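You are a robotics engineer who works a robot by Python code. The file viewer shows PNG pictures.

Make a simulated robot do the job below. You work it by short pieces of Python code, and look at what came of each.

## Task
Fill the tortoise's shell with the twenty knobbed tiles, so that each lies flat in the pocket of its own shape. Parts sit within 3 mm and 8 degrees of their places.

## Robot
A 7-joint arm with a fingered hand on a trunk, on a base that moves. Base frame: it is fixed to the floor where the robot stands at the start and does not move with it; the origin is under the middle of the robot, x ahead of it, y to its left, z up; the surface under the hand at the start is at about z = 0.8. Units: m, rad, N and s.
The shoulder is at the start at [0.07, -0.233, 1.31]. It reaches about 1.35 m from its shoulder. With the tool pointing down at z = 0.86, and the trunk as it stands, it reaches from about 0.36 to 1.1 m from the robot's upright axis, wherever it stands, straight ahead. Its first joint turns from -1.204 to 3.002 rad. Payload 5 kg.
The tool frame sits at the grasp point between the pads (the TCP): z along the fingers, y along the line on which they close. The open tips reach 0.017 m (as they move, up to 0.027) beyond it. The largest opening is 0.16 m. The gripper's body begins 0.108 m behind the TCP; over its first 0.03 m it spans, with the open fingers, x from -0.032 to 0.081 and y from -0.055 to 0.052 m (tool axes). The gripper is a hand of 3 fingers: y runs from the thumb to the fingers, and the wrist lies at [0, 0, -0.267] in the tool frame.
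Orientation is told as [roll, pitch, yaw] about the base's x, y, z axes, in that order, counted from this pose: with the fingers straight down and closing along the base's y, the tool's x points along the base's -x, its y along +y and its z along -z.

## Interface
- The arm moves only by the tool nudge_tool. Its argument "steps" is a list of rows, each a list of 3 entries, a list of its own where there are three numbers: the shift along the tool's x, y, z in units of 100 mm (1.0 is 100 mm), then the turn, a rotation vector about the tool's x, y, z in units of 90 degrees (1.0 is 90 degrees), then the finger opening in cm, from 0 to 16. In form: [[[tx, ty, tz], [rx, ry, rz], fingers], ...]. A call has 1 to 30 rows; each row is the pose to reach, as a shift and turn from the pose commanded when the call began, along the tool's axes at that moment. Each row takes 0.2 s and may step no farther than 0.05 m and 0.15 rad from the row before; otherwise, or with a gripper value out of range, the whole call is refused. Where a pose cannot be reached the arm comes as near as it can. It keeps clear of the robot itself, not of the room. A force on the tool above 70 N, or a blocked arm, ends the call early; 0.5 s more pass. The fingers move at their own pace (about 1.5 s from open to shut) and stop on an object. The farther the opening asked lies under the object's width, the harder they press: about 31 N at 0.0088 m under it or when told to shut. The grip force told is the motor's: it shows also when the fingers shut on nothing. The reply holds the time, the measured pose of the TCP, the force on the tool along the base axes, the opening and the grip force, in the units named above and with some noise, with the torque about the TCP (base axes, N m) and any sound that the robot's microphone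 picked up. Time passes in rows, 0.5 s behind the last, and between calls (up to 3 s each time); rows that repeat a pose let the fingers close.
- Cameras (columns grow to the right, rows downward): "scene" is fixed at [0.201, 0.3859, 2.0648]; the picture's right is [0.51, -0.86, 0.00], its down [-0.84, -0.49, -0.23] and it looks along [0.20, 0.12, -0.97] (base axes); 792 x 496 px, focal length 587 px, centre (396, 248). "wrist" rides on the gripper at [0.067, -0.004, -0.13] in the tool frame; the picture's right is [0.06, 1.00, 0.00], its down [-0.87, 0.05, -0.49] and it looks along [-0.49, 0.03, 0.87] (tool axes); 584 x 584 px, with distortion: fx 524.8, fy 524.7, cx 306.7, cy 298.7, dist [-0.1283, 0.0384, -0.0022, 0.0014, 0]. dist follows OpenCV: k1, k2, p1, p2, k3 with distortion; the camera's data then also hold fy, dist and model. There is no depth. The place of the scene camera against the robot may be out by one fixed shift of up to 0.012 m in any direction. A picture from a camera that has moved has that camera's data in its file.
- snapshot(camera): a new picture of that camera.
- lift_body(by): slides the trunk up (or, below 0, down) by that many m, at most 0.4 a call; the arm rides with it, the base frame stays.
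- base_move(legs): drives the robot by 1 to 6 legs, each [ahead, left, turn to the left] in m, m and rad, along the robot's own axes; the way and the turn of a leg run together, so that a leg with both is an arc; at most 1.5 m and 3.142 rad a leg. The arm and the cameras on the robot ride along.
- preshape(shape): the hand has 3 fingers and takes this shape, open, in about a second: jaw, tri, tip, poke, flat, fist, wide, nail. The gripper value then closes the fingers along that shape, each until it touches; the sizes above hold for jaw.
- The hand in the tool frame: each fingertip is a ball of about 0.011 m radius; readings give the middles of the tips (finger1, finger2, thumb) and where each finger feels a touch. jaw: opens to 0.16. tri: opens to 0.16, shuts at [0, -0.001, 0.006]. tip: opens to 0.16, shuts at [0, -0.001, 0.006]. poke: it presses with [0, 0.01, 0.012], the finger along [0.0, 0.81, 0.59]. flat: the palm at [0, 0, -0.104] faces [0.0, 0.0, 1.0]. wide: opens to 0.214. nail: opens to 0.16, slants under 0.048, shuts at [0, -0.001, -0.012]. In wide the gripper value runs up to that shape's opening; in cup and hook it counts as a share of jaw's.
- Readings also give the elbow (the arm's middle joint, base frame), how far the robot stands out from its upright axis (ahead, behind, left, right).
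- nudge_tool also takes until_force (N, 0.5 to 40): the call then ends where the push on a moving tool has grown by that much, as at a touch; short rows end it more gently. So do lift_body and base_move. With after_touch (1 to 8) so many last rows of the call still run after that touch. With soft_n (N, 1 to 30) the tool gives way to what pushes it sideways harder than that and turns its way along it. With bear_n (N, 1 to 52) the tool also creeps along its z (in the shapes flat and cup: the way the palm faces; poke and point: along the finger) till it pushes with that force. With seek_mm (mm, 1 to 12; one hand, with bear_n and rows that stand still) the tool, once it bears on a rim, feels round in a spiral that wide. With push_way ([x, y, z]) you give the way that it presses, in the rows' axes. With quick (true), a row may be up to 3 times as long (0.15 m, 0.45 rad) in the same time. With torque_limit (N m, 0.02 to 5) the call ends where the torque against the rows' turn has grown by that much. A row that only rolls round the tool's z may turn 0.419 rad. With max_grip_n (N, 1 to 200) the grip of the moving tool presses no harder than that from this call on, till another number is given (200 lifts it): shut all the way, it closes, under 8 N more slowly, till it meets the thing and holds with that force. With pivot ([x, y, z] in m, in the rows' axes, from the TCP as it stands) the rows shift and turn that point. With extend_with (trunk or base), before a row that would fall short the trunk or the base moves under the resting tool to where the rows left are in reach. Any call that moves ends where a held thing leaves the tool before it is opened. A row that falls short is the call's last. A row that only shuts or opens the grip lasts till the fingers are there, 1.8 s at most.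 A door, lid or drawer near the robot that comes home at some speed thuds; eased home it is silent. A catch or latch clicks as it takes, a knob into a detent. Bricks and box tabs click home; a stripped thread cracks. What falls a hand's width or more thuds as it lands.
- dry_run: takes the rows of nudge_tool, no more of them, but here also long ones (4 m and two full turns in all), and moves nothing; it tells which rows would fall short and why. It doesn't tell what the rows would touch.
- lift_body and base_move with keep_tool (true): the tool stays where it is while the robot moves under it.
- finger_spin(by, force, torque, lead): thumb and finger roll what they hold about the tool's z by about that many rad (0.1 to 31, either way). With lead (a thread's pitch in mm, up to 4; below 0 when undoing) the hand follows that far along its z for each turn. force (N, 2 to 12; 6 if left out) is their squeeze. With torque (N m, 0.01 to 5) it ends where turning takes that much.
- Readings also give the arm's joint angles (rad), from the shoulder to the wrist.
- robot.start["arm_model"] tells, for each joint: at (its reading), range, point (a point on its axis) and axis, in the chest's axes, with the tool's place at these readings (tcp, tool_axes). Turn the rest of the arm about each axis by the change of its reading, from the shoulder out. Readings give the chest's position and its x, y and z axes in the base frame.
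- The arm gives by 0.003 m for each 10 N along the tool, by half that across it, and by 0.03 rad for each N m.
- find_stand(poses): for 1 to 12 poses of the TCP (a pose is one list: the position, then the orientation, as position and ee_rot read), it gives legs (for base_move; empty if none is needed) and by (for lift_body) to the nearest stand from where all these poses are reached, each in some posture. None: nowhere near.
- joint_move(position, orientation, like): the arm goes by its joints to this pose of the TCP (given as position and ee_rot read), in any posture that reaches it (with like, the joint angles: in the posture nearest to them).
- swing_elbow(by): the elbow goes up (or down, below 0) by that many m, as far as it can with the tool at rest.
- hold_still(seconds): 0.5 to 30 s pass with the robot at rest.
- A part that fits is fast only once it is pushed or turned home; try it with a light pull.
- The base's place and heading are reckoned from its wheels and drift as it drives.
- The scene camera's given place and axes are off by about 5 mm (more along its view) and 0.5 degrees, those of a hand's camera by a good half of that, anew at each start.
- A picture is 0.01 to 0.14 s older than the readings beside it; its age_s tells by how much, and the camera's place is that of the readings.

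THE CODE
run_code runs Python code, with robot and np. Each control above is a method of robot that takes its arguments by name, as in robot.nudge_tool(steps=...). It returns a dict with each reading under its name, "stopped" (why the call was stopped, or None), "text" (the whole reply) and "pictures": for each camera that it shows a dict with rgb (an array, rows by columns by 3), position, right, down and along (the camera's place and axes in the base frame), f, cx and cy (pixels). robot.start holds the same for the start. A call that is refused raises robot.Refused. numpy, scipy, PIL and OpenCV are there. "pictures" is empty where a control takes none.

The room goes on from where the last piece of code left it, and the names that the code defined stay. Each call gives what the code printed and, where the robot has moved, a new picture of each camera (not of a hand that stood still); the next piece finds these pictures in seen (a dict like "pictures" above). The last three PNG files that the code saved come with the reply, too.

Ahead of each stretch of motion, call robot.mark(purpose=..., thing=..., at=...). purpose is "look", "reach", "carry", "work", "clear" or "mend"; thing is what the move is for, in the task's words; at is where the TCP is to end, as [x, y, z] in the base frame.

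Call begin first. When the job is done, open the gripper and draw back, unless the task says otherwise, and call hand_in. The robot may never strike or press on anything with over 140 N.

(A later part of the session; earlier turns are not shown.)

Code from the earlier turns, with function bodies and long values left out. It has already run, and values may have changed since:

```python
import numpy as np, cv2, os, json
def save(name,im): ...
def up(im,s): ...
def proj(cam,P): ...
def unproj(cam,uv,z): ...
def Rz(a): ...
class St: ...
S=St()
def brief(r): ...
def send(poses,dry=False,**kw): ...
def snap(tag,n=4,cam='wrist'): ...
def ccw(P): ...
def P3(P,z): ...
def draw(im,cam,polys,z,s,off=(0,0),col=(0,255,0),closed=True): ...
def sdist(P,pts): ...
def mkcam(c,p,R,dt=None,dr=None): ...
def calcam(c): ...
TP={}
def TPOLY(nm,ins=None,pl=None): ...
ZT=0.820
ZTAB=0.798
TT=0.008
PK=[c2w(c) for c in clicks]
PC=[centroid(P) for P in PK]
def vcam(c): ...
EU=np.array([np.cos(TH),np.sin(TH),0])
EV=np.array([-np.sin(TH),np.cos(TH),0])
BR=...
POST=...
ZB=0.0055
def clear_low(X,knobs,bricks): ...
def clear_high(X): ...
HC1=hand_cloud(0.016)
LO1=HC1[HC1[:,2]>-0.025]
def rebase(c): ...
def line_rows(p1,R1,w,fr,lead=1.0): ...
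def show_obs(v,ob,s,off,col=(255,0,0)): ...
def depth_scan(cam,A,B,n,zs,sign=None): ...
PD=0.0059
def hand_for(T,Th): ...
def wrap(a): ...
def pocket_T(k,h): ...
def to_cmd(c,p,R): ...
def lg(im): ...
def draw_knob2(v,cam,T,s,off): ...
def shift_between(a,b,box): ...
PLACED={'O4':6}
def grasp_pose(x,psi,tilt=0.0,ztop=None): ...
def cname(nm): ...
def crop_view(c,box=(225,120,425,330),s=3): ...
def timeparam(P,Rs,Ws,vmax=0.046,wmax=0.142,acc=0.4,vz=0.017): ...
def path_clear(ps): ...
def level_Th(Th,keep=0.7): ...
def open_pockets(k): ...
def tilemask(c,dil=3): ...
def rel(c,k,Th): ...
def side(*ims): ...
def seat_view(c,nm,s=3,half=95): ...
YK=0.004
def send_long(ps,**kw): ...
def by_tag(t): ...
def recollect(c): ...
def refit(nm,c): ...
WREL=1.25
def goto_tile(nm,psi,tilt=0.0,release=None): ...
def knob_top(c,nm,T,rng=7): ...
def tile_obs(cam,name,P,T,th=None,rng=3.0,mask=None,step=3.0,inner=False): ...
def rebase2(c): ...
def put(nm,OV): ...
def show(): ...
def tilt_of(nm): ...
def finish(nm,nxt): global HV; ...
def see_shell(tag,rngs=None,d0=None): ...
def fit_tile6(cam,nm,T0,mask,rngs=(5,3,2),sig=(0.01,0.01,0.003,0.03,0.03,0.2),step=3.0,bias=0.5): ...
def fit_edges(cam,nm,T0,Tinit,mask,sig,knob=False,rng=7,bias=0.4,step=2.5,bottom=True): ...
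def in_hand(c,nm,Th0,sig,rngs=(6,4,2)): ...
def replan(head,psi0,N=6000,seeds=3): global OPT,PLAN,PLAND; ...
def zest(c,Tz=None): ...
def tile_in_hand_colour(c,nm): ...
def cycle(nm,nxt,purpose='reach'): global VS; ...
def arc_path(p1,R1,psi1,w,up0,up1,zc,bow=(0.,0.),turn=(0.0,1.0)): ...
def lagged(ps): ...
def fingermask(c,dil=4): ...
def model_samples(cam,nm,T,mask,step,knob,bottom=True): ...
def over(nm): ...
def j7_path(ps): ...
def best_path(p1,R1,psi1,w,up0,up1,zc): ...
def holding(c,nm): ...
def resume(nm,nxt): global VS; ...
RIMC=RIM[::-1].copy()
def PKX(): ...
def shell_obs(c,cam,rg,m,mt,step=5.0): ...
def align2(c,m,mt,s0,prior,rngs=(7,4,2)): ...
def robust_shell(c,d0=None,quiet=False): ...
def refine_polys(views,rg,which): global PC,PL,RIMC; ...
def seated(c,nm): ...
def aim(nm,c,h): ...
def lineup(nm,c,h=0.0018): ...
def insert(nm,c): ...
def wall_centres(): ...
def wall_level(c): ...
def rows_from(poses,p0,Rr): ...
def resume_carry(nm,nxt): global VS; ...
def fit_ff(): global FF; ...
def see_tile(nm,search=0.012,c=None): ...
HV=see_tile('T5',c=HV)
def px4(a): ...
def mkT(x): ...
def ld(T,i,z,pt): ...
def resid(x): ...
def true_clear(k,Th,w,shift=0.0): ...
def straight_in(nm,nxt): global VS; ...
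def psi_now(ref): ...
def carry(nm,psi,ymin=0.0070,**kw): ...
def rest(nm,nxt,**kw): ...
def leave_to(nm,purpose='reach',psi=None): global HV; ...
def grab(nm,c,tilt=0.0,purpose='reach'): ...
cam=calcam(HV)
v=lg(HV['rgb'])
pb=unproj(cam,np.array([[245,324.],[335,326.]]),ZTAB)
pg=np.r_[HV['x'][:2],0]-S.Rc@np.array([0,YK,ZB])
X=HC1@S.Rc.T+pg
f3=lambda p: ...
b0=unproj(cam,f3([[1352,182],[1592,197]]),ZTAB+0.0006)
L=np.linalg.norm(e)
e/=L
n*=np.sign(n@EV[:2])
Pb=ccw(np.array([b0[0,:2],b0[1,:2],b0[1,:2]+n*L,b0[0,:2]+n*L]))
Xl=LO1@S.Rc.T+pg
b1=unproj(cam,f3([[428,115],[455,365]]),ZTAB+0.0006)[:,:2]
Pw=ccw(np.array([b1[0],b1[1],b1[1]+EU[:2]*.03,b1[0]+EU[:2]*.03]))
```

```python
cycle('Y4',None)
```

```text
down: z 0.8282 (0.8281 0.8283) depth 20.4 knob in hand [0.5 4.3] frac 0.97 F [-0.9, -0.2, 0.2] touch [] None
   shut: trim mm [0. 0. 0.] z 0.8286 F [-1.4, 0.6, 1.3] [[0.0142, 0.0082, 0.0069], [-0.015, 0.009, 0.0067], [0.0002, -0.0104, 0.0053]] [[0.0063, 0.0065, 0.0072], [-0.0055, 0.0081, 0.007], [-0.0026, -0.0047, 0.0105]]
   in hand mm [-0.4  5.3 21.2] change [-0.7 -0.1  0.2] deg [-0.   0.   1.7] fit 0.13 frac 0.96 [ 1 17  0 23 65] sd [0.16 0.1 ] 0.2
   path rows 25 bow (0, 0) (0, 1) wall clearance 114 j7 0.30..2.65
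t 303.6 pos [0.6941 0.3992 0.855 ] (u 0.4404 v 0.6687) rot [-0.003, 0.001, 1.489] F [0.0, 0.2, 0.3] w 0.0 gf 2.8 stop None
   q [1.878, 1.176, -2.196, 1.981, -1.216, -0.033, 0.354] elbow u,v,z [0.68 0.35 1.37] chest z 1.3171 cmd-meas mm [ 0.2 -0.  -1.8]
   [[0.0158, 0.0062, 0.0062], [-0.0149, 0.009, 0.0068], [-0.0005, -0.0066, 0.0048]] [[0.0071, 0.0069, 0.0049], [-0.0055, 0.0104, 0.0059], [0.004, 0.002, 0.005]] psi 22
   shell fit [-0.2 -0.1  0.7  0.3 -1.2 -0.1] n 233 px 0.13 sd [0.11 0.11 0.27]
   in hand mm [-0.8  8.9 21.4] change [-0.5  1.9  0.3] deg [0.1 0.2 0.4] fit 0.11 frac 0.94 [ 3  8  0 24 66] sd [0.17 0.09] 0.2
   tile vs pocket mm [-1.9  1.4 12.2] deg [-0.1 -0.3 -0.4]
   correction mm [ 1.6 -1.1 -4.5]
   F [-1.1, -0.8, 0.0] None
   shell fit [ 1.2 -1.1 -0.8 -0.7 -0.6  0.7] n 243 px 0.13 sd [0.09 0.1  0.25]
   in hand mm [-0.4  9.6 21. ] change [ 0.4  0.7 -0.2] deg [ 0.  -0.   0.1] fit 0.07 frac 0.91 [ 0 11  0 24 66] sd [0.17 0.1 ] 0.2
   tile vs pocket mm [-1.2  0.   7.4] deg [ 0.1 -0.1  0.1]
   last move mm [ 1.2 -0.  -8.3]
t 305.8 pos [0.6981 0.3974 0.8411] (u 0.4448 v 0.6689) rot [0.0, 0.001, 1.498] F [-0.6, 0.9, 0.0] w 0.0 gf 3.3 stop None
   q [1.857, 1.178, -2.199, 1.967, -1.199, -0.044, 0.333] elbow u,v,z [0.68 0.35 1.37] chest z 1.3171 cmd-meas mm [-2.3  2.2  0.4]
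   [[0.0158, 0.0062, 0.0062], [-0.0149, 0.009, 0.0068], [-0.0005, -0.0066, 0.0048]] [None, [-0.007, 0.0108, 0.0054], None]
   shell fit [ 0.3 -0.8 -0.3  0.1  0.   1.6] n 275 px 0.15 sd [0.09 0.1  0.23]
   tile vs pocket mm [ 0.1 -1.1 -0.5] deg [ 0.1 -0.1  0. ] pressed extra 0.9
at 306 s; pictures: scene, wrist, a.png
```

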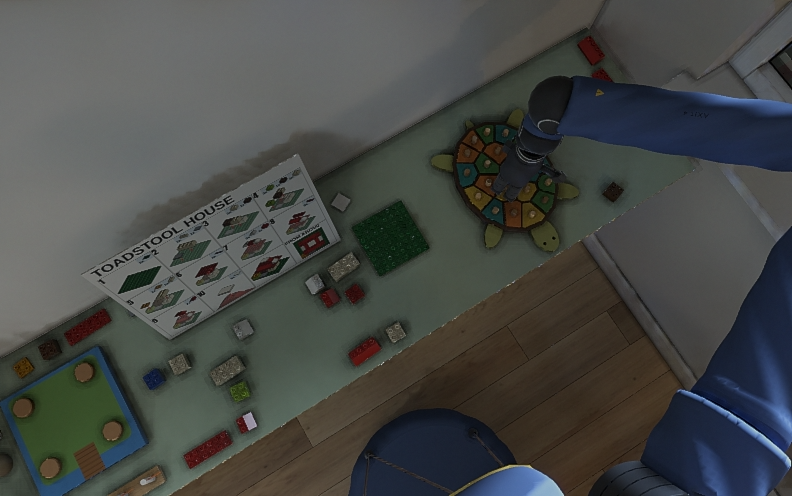

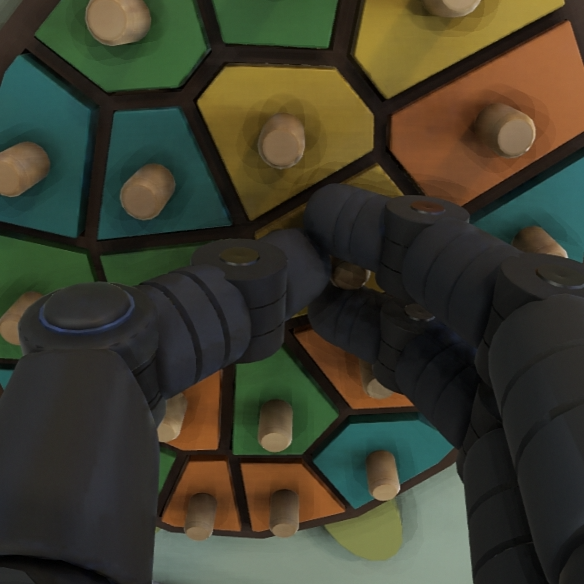

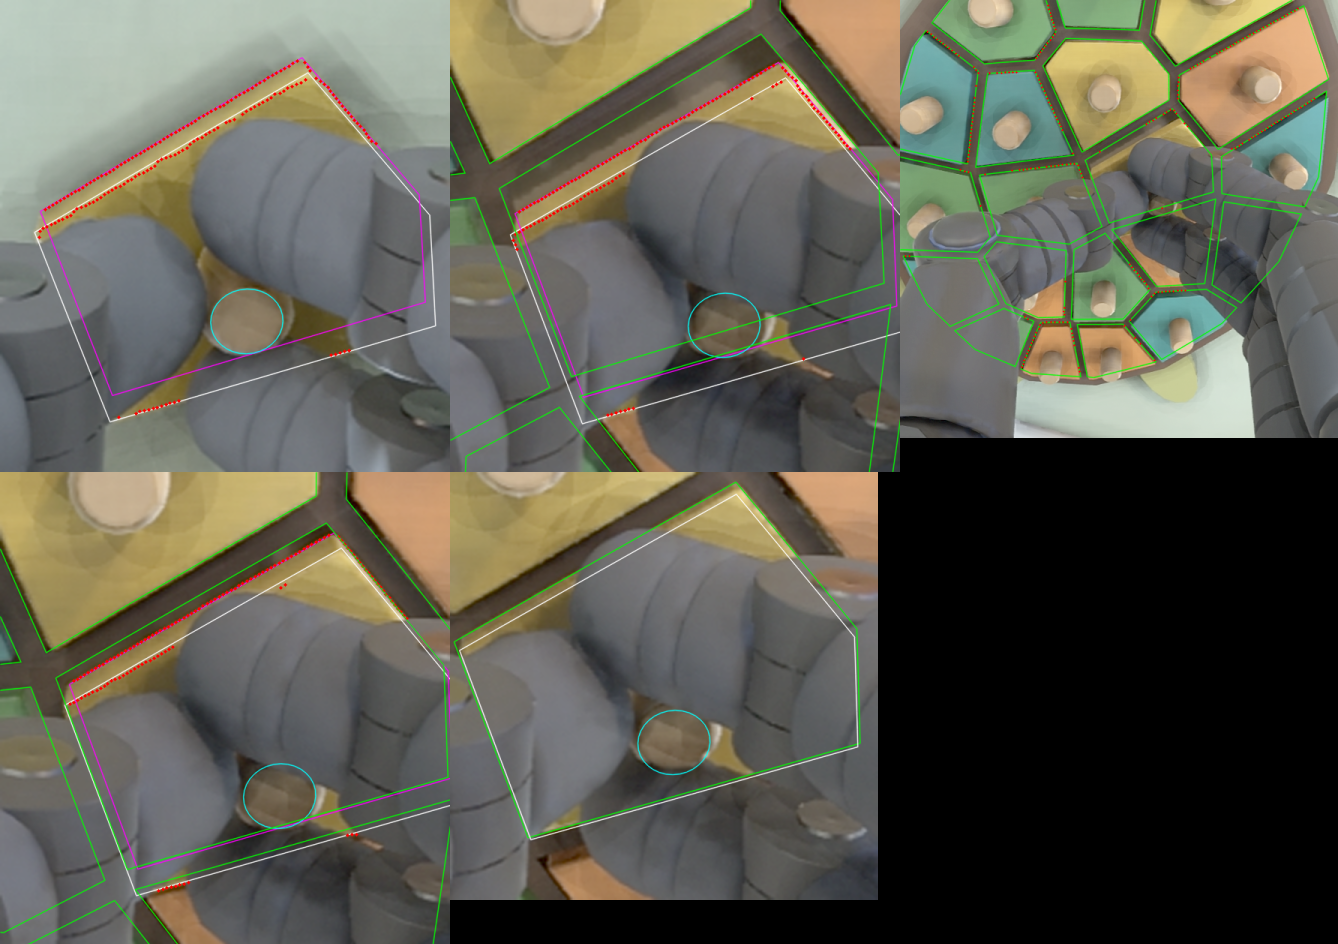

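```python
nm='Y4'; print(true_clear(14,(S.Th[0],np.array([-0.0004,0.0055,0.021])),0.0125))
sh=S.Rc@np.array([0,0.0045,0]); sh[2]=-0.0005; pr=S.pc+sh
robot.mark(purpose='clear',thing=cname(nm),at=[float(a) for a in pr+[0,0,0.03]])
r=send([(pr,S.Rc,WREL),(pr,S.Rc,WREL)]); PLACED[nm]=14; print('released: F',r['wrist_force'],'w',r['width'],r['fingertips'],r.get('touch'))
c=see_shell('open_14',(4,2),S.dlast); S.open=c; S.openvis=seat_view(c,nm); print(seated(c,nm))
save('a.png',side(*S.openvis))
```

```text
{15: np.float64(10.0), 1: np.float64(45.1), 16: np.float64(44.0), 2: np.float64(11.9), 4: np.float64(16.9), 18: np.float64(9.5), 3: np.float64(15.2), 19: np.float64(13.6), 13: np.float64(19.0)}
released: F [-0.6, 0.4, 2.4] w 0.0138 [[0.0154, 0.0169, 0.006], [-0.0149, 0.0162, 0.006], [0.0001, -0.019, 0.0053]] [[0.0148, 0.0149, 0.02], None, [-0.0014, -0.0209, 0.0193]]
   shell fit [-0.1 -0.3 -1.2  0.3 -0.  -0.5] n 272 px 0.12 sd [0.09 0.09 0.22]
   seat Y4 knob top off mm (array([-0.1, -0.7]), 53, 0.25) colour 0.89
True
at 307 s; pictures: scene, wrist, a.png
```

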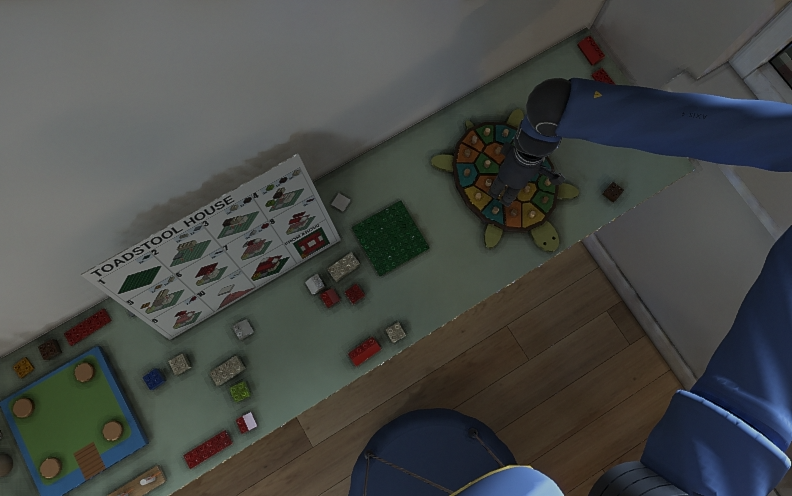

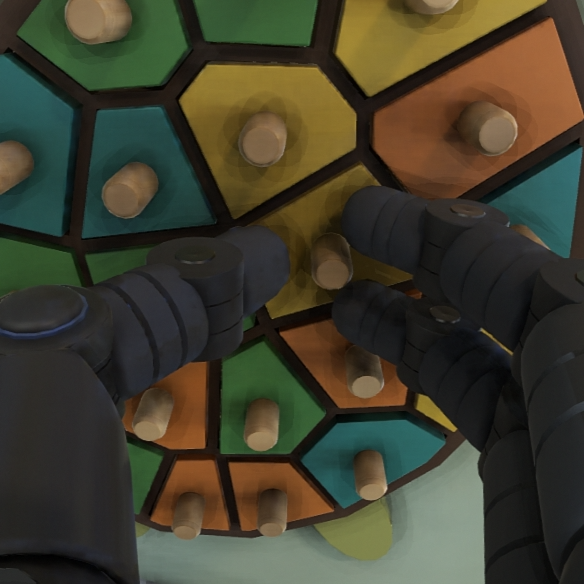

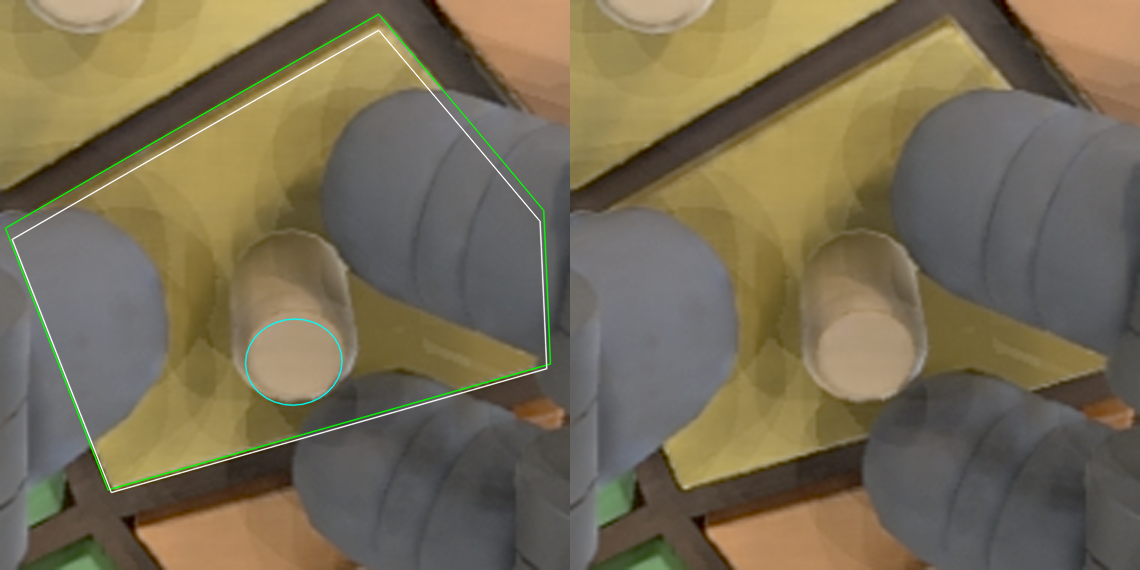

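```python
ctr=np.r_[np.mean(RIMC,0)[:2] if np.ndim(RIMC)==2 else np.mean(PC,0),0]; print(ctr,ctr@EU,ctr@EV)
p0=S.pc.copy(); Rf=S.Rc.copy(); pf=ctr+Rf@np.array([0.105,0.0,0]); pf[2]=0.99; print(pf,pf@EU,pf@EV)
ps=[(p0+[0,0,0.006],Rf,WREL),(p0+[0,0,0.02],Rf,WREL),(p0+[0,0,0.04],Rf,WREL)]
a=p0+[0,0,0.04]
for fxy,fz,w in [(0.06,0.22,1.25),(0.2,0.45,5),(0.42,0.66,9),(0.66,0.83,13),(0.86,0.94,16),(0.97,0.99,16),(1,1,16)]:
    ps.append((np.r_[a[:2]+(pf-a)[:2]*fxy,a[2]+(pf-a)[2]*fz],Rf,w))
print([round(float(np.linalg.norm(ps[i+1][0]-ps[i][0])),3) for i in range(len(ps)-1)], path_clear(ps)); print(send(ps,dry=True)['text'])
cm=mkcam(S.open,pf,Rf); print(proj(cm,P3(np.concatenate(PK),ZT)).min(0),proj(cm,P3(np.concatenate(PK),ZT)).max(0))
FINAL=ps
```

```text
[0.71508657 0.41805538 0.        ] 0.45070763917556 0.6949688735424896
[0.70741689 0.31333599 0.99      ] 0.4909486578819117 0.5979862177146937
[0.014, 0.02, 0.025, 0.028, 0.03, 0.028, 0.021, 0.011, 0.003] 0.19342420379652214
every row is in reach
fingertips at the last pose, as now bent (base frame): [[0.69, 0.298, 0.984], [0.692, 0.328, 0.984], [0.727, 0.31, 0.985]]
[143.7342786  106.92049804] [464.01990557 435.55367682]
at 307 s; pictures: scene, wrist
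```

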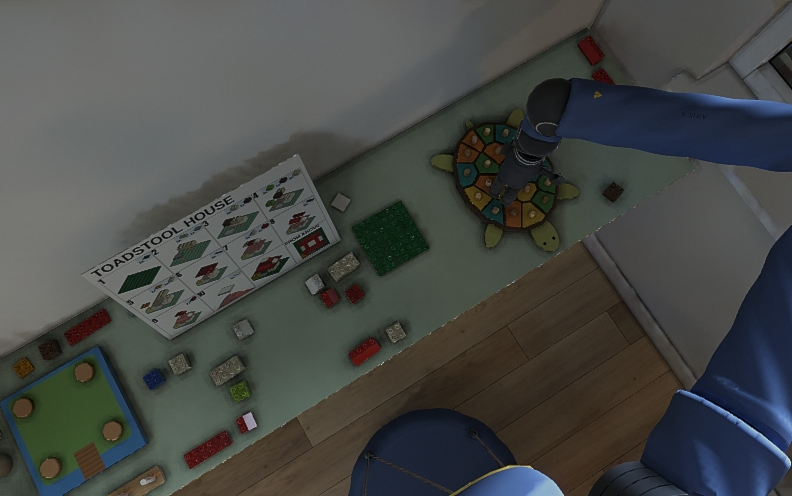

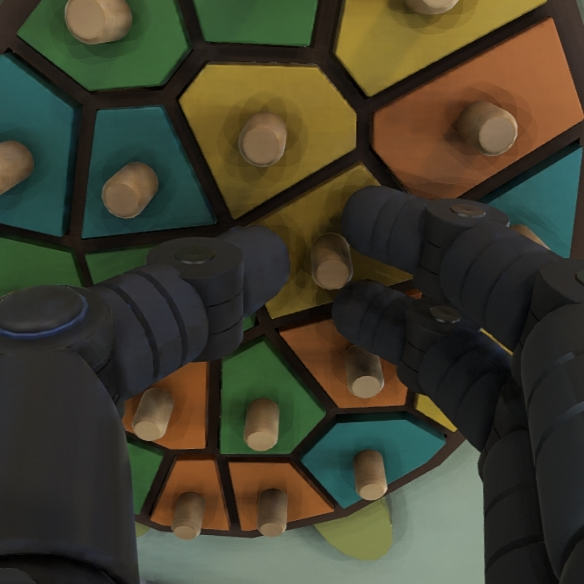

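```python
robot.mark(purpose='clear',thing="the tortoise's shell",at=[float(a) for a in FINAL[-1][0]])
r=send(FINAL); brief(r); print(r.get('touch'))
cf=snap('final',6); sf=snap('final_scene',6,'scene')
save('a.png',up(lg(cf['rgb'][60:480,100:510]),3))
```

```text
t 309.3 pos [0.7078 0.3129 0.9891] (u 0.4915 v 0.5978) rot [0.0, 0.001, 1.498] F [1.0, 0.3, -0.2] w 0.1516 gf 0.1 stop None
   q [2.283, 1.363, -2.309, 2.119, -1.475, 0.091, 0.291] elbow u,v,z [0.71 0.24 1.4 ] chest z 1.319 cmd-meas mm [-0.4  0.4  0.9]
None
at 309 s; pictures: scene, wrist, a.png
```

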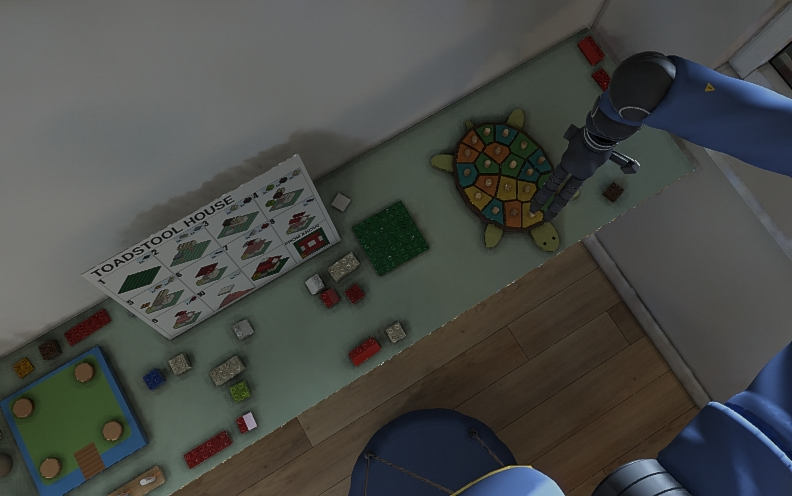

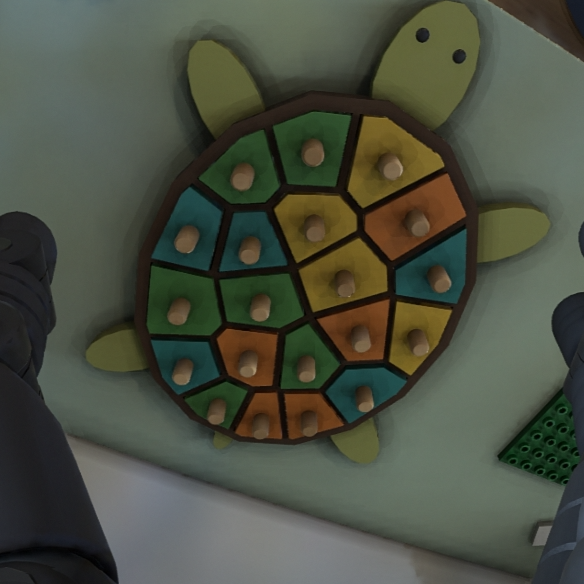

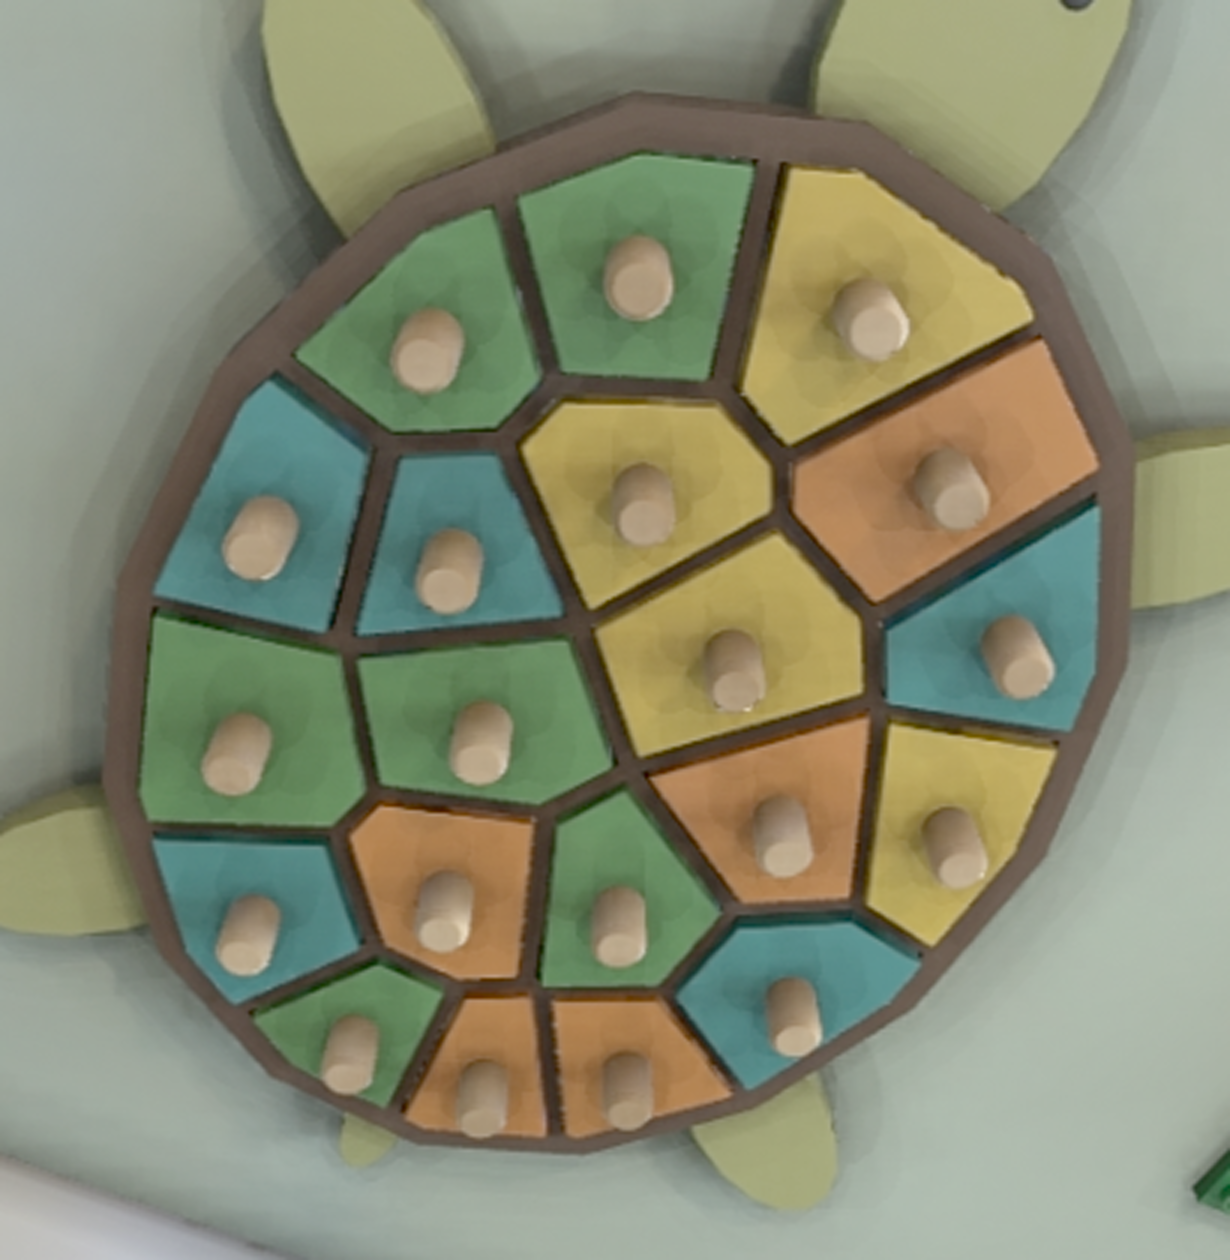

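```python
cf['wl']=wall_level(cf); cf['empty']=[]; cf['tob']={}
try: robust_shell(cf,None)
except Exception as ex: print('shell fit',ex); cf['d']=np.zeros(6)
cam=vcam(cf); v,s,off=crop_view(cf,(120,80,490,460),4)
for nm,k in PLACED.items():
    T0=pocket_T(k,-PD); draw(v,cam,[TPOLY(nm)+PC[k]],ZT-PD+TT,s,off,(255,255,255)); draw_knob2(v,cam,T0,s,off)
    try: kt=knob_top(cf,nm,T0)
    except Exception as ex: kt=None
    print(nm,k,None if kt is None else (kt[0].round(1),int(kt[1]),round(float(kt[2]),2)))
save('a.png',v)
st=robot.start['pictures']['scene']['rgb']; save('b.png',np.vstack([up(lg(st),2),up(lg(sf['rgb']),2)])); print(len(PLACED),sorted(PLACED.values()))
```

```text
shell fit [ 0.  -1.1 -0.6  0.6 -0.   0.3] n 169 px 0.17 sd [0.38 0.34 0.44]
O4 6 (array([-0.7, -0.6]), 50, 0.2)
T4 5 (array([-0.2,  0.8]), 51, 0.15)
O3 17 (array([-0.5, -1.1]), 51, 0.53)
O1 15 (array([-0.8, -1.1]), 51, 0.2)
Y2 1 (array([-1.3, -1. ]), 50, 0.5)
G1 16 (array([-0.7, -0.1]), 50, 0.23)
G6 0 (array([0.2, 0.1]), 50, 0.15)
O2 2 (array([-0.4, -1.6]), 49, 1.23)
Y3 4 (array([-1.9,  1.1]), 51, 0.57)
G5 18 (array([ 0.4, -0.8]), 51, 0.09)
G3 8 (array([-0.9, -0.4]), 51, 0.13)
T1 11 (array([1. , 0.4]), 51, 0.19)
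G2 12 (array([-0.8, -1.3]), 50, 0.35)
T5 3 (array([-0.9,  0.4]), 51, 0.17)
T3 19 (array([-0.8, -1. ]), 49, 0.27)
G4 10 (array([-0.7,  0.1]), 51, 0.18)
T2 9 (array([0.2, 0.1]), 51, 0.08)
Y1 13 (array([-1.2, -0.9]), 49, 0.29)
O5 7 (array([-0.8,  0.1]), 50, 0.29)
Y4 14 (array([-0.7, -1.5]), 51, 1.46)
20 [0, 1, 2, 3, 4, 5, 6, 7, 8, 9, 10, 11, 12, 13, 14, 15, 16, 17, 18, 19]
at 309 s; pictures: a.png, b.png
```

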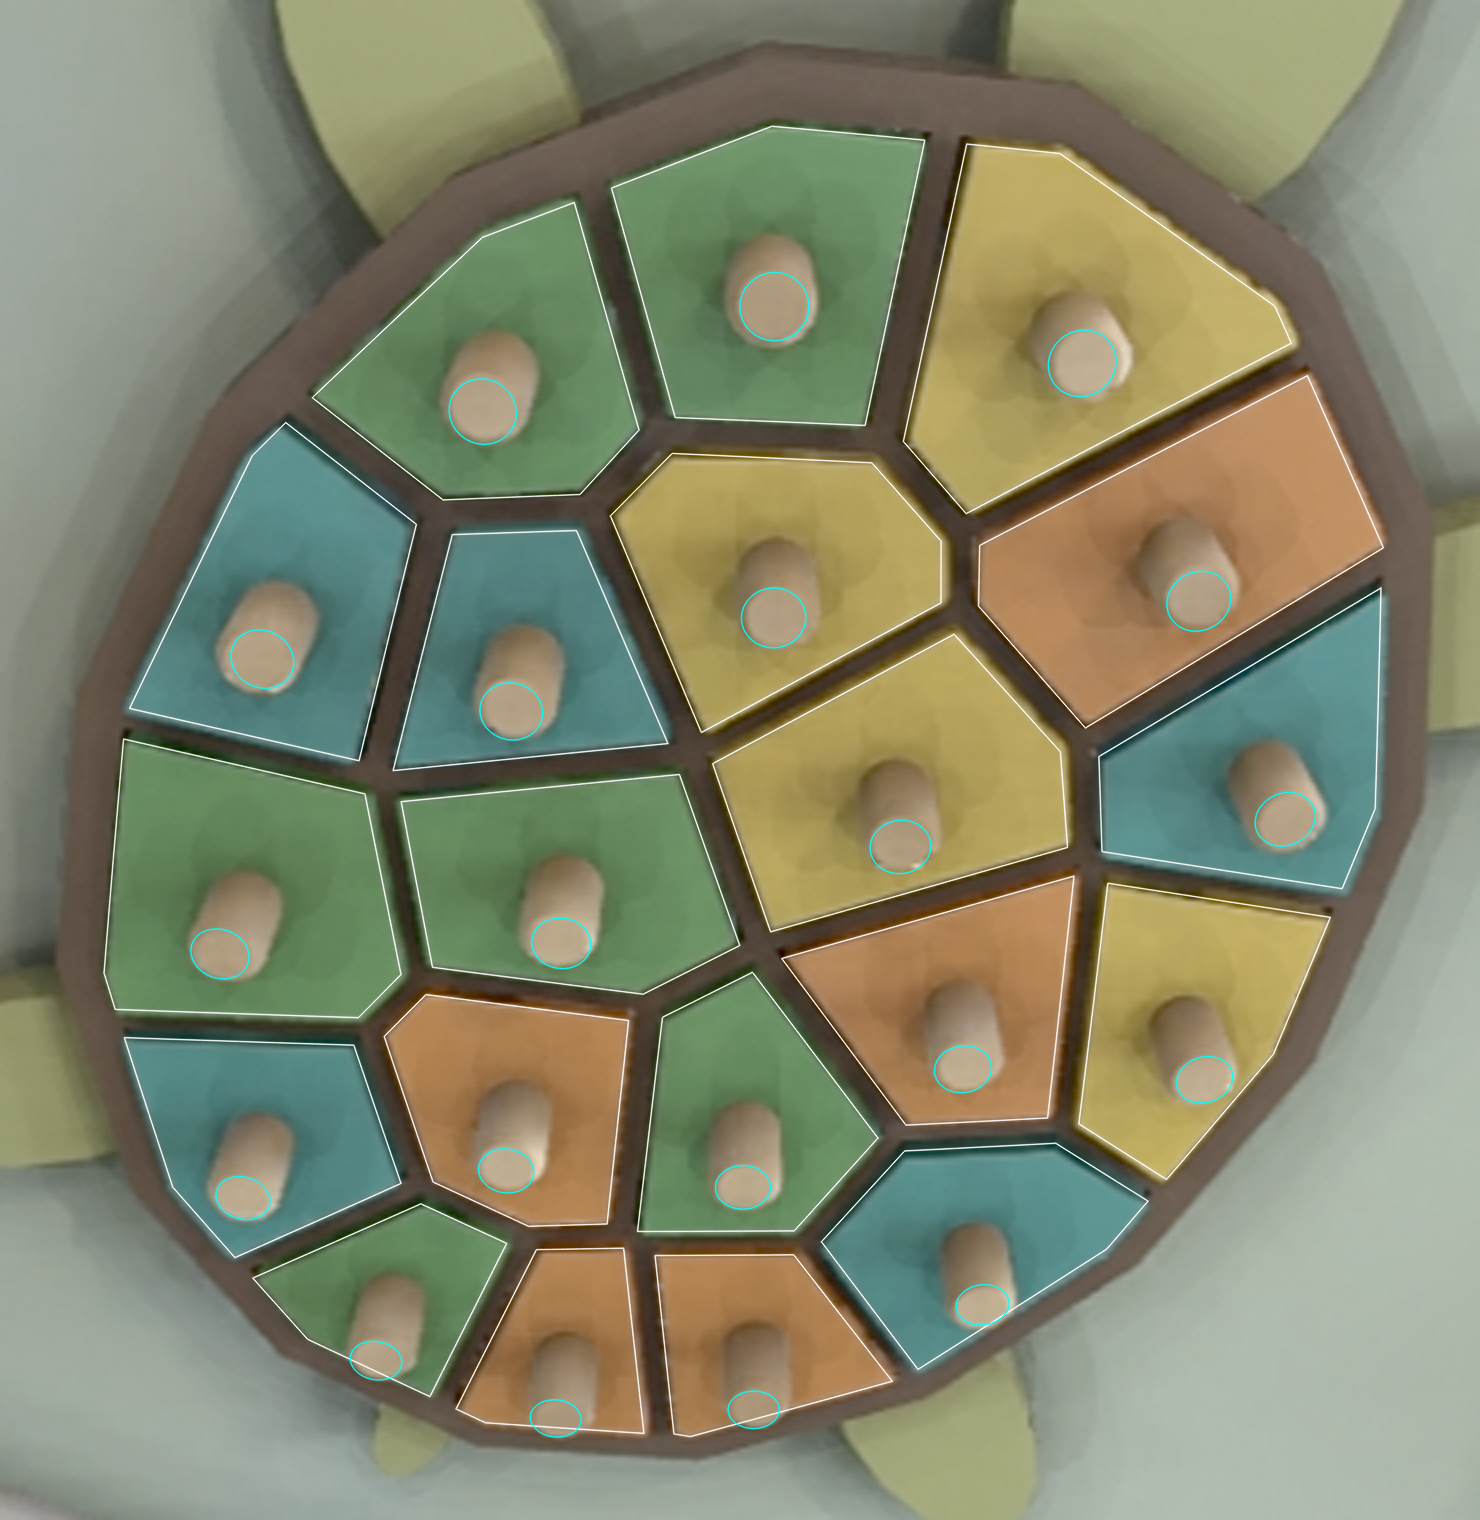

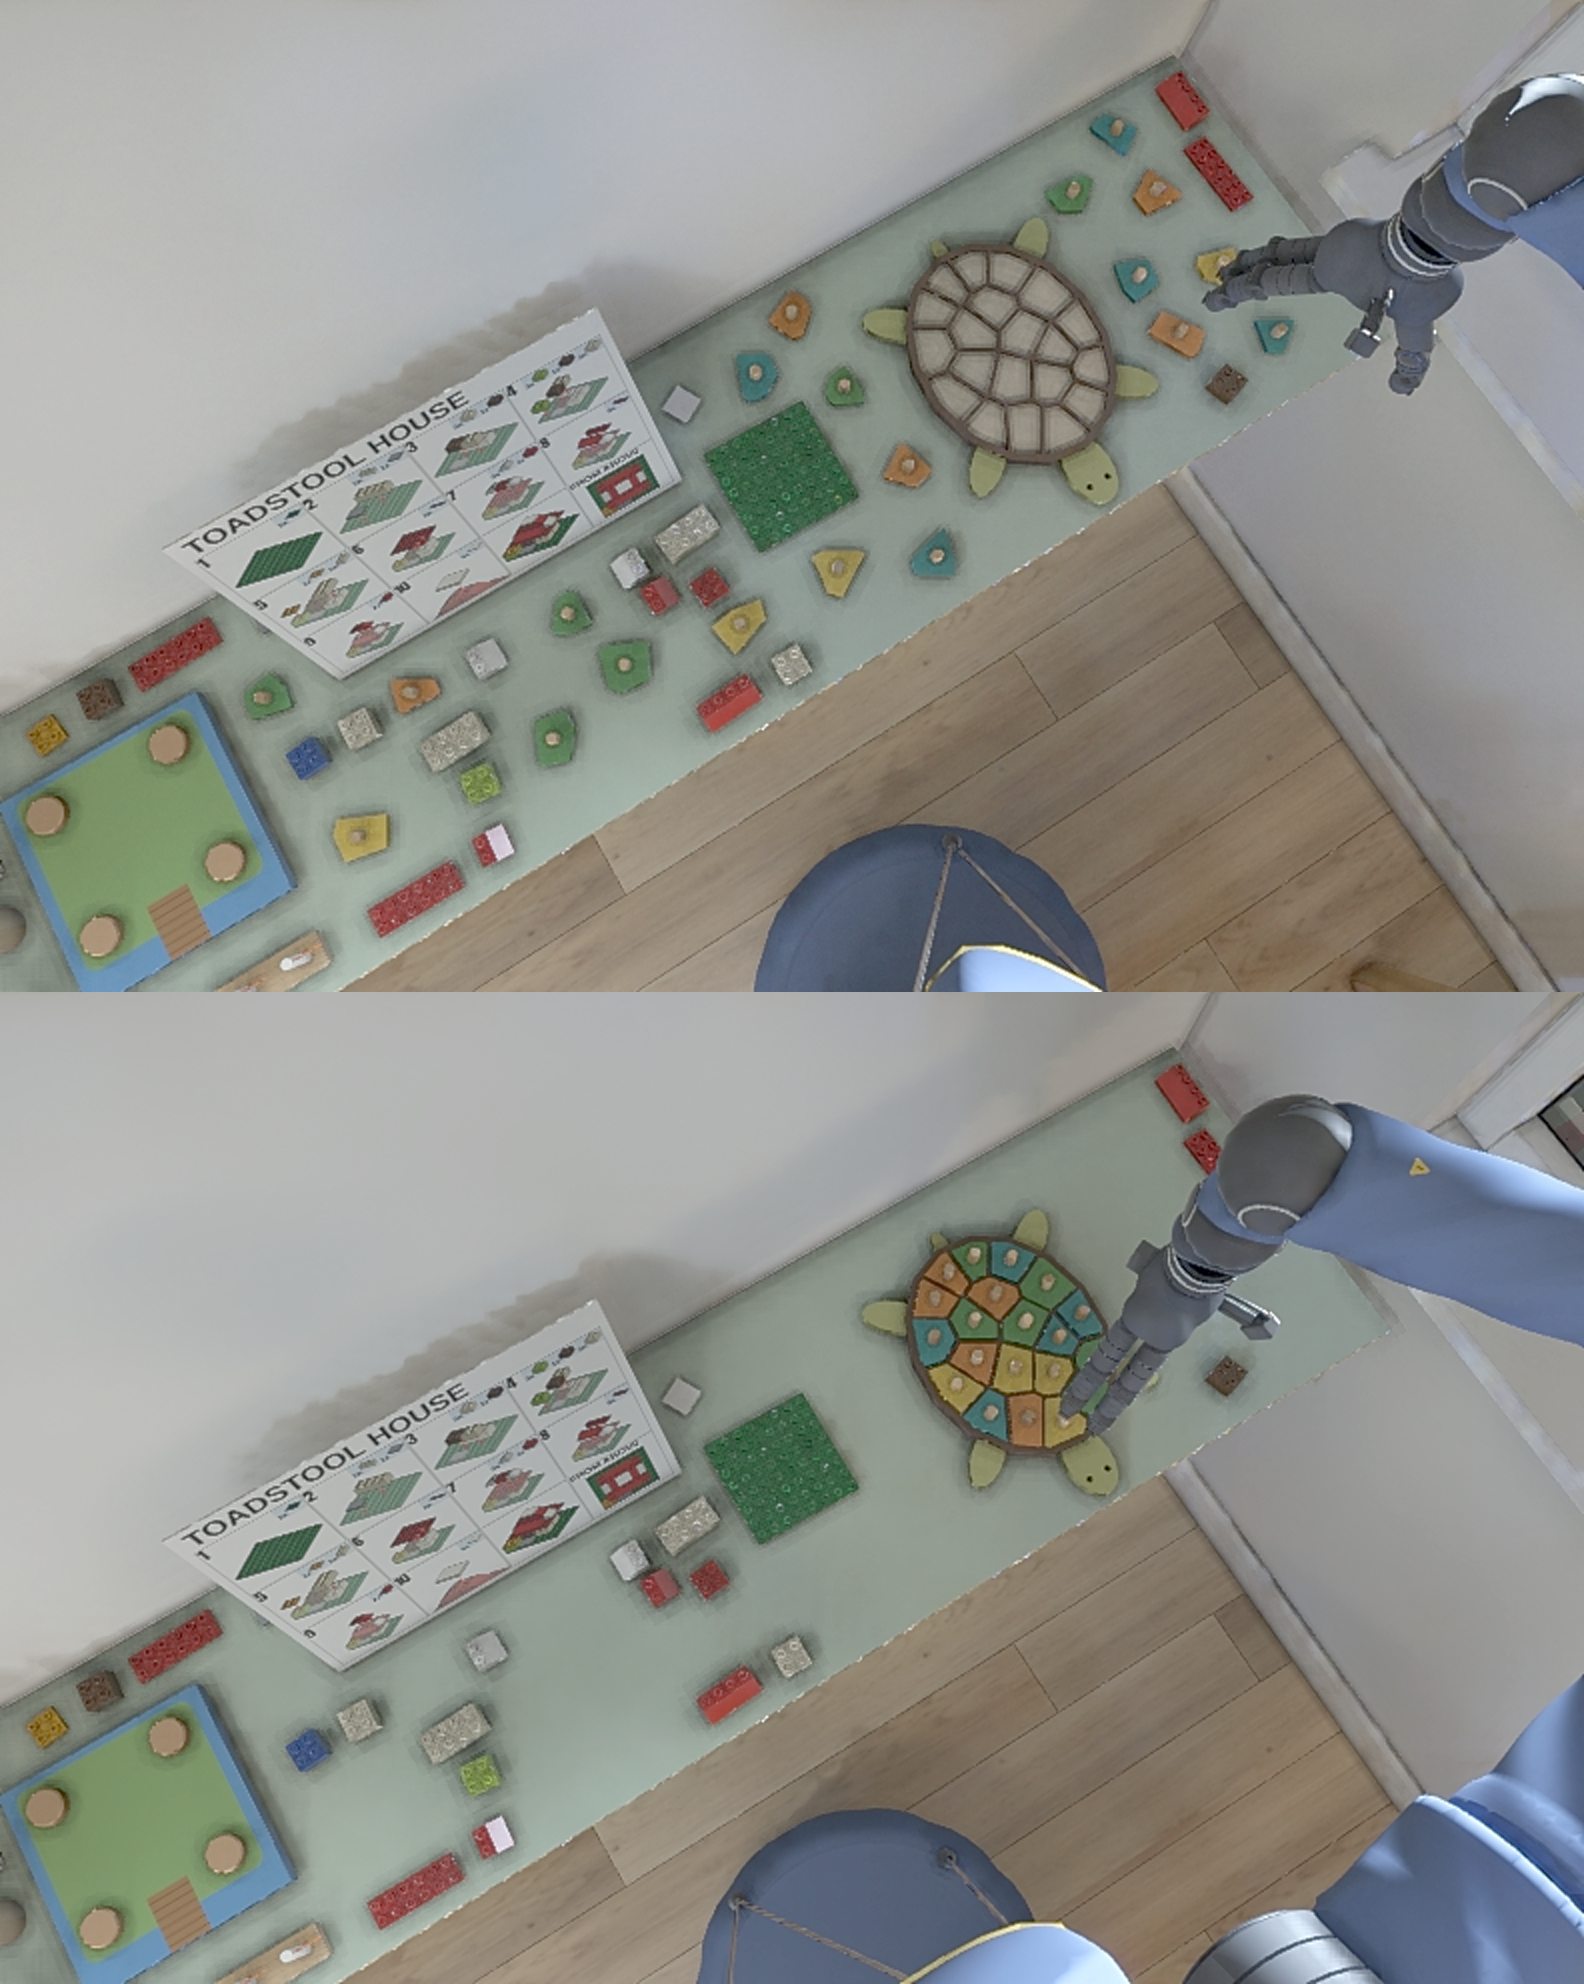

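Request:
hand_in()

```text
Handed in.
```

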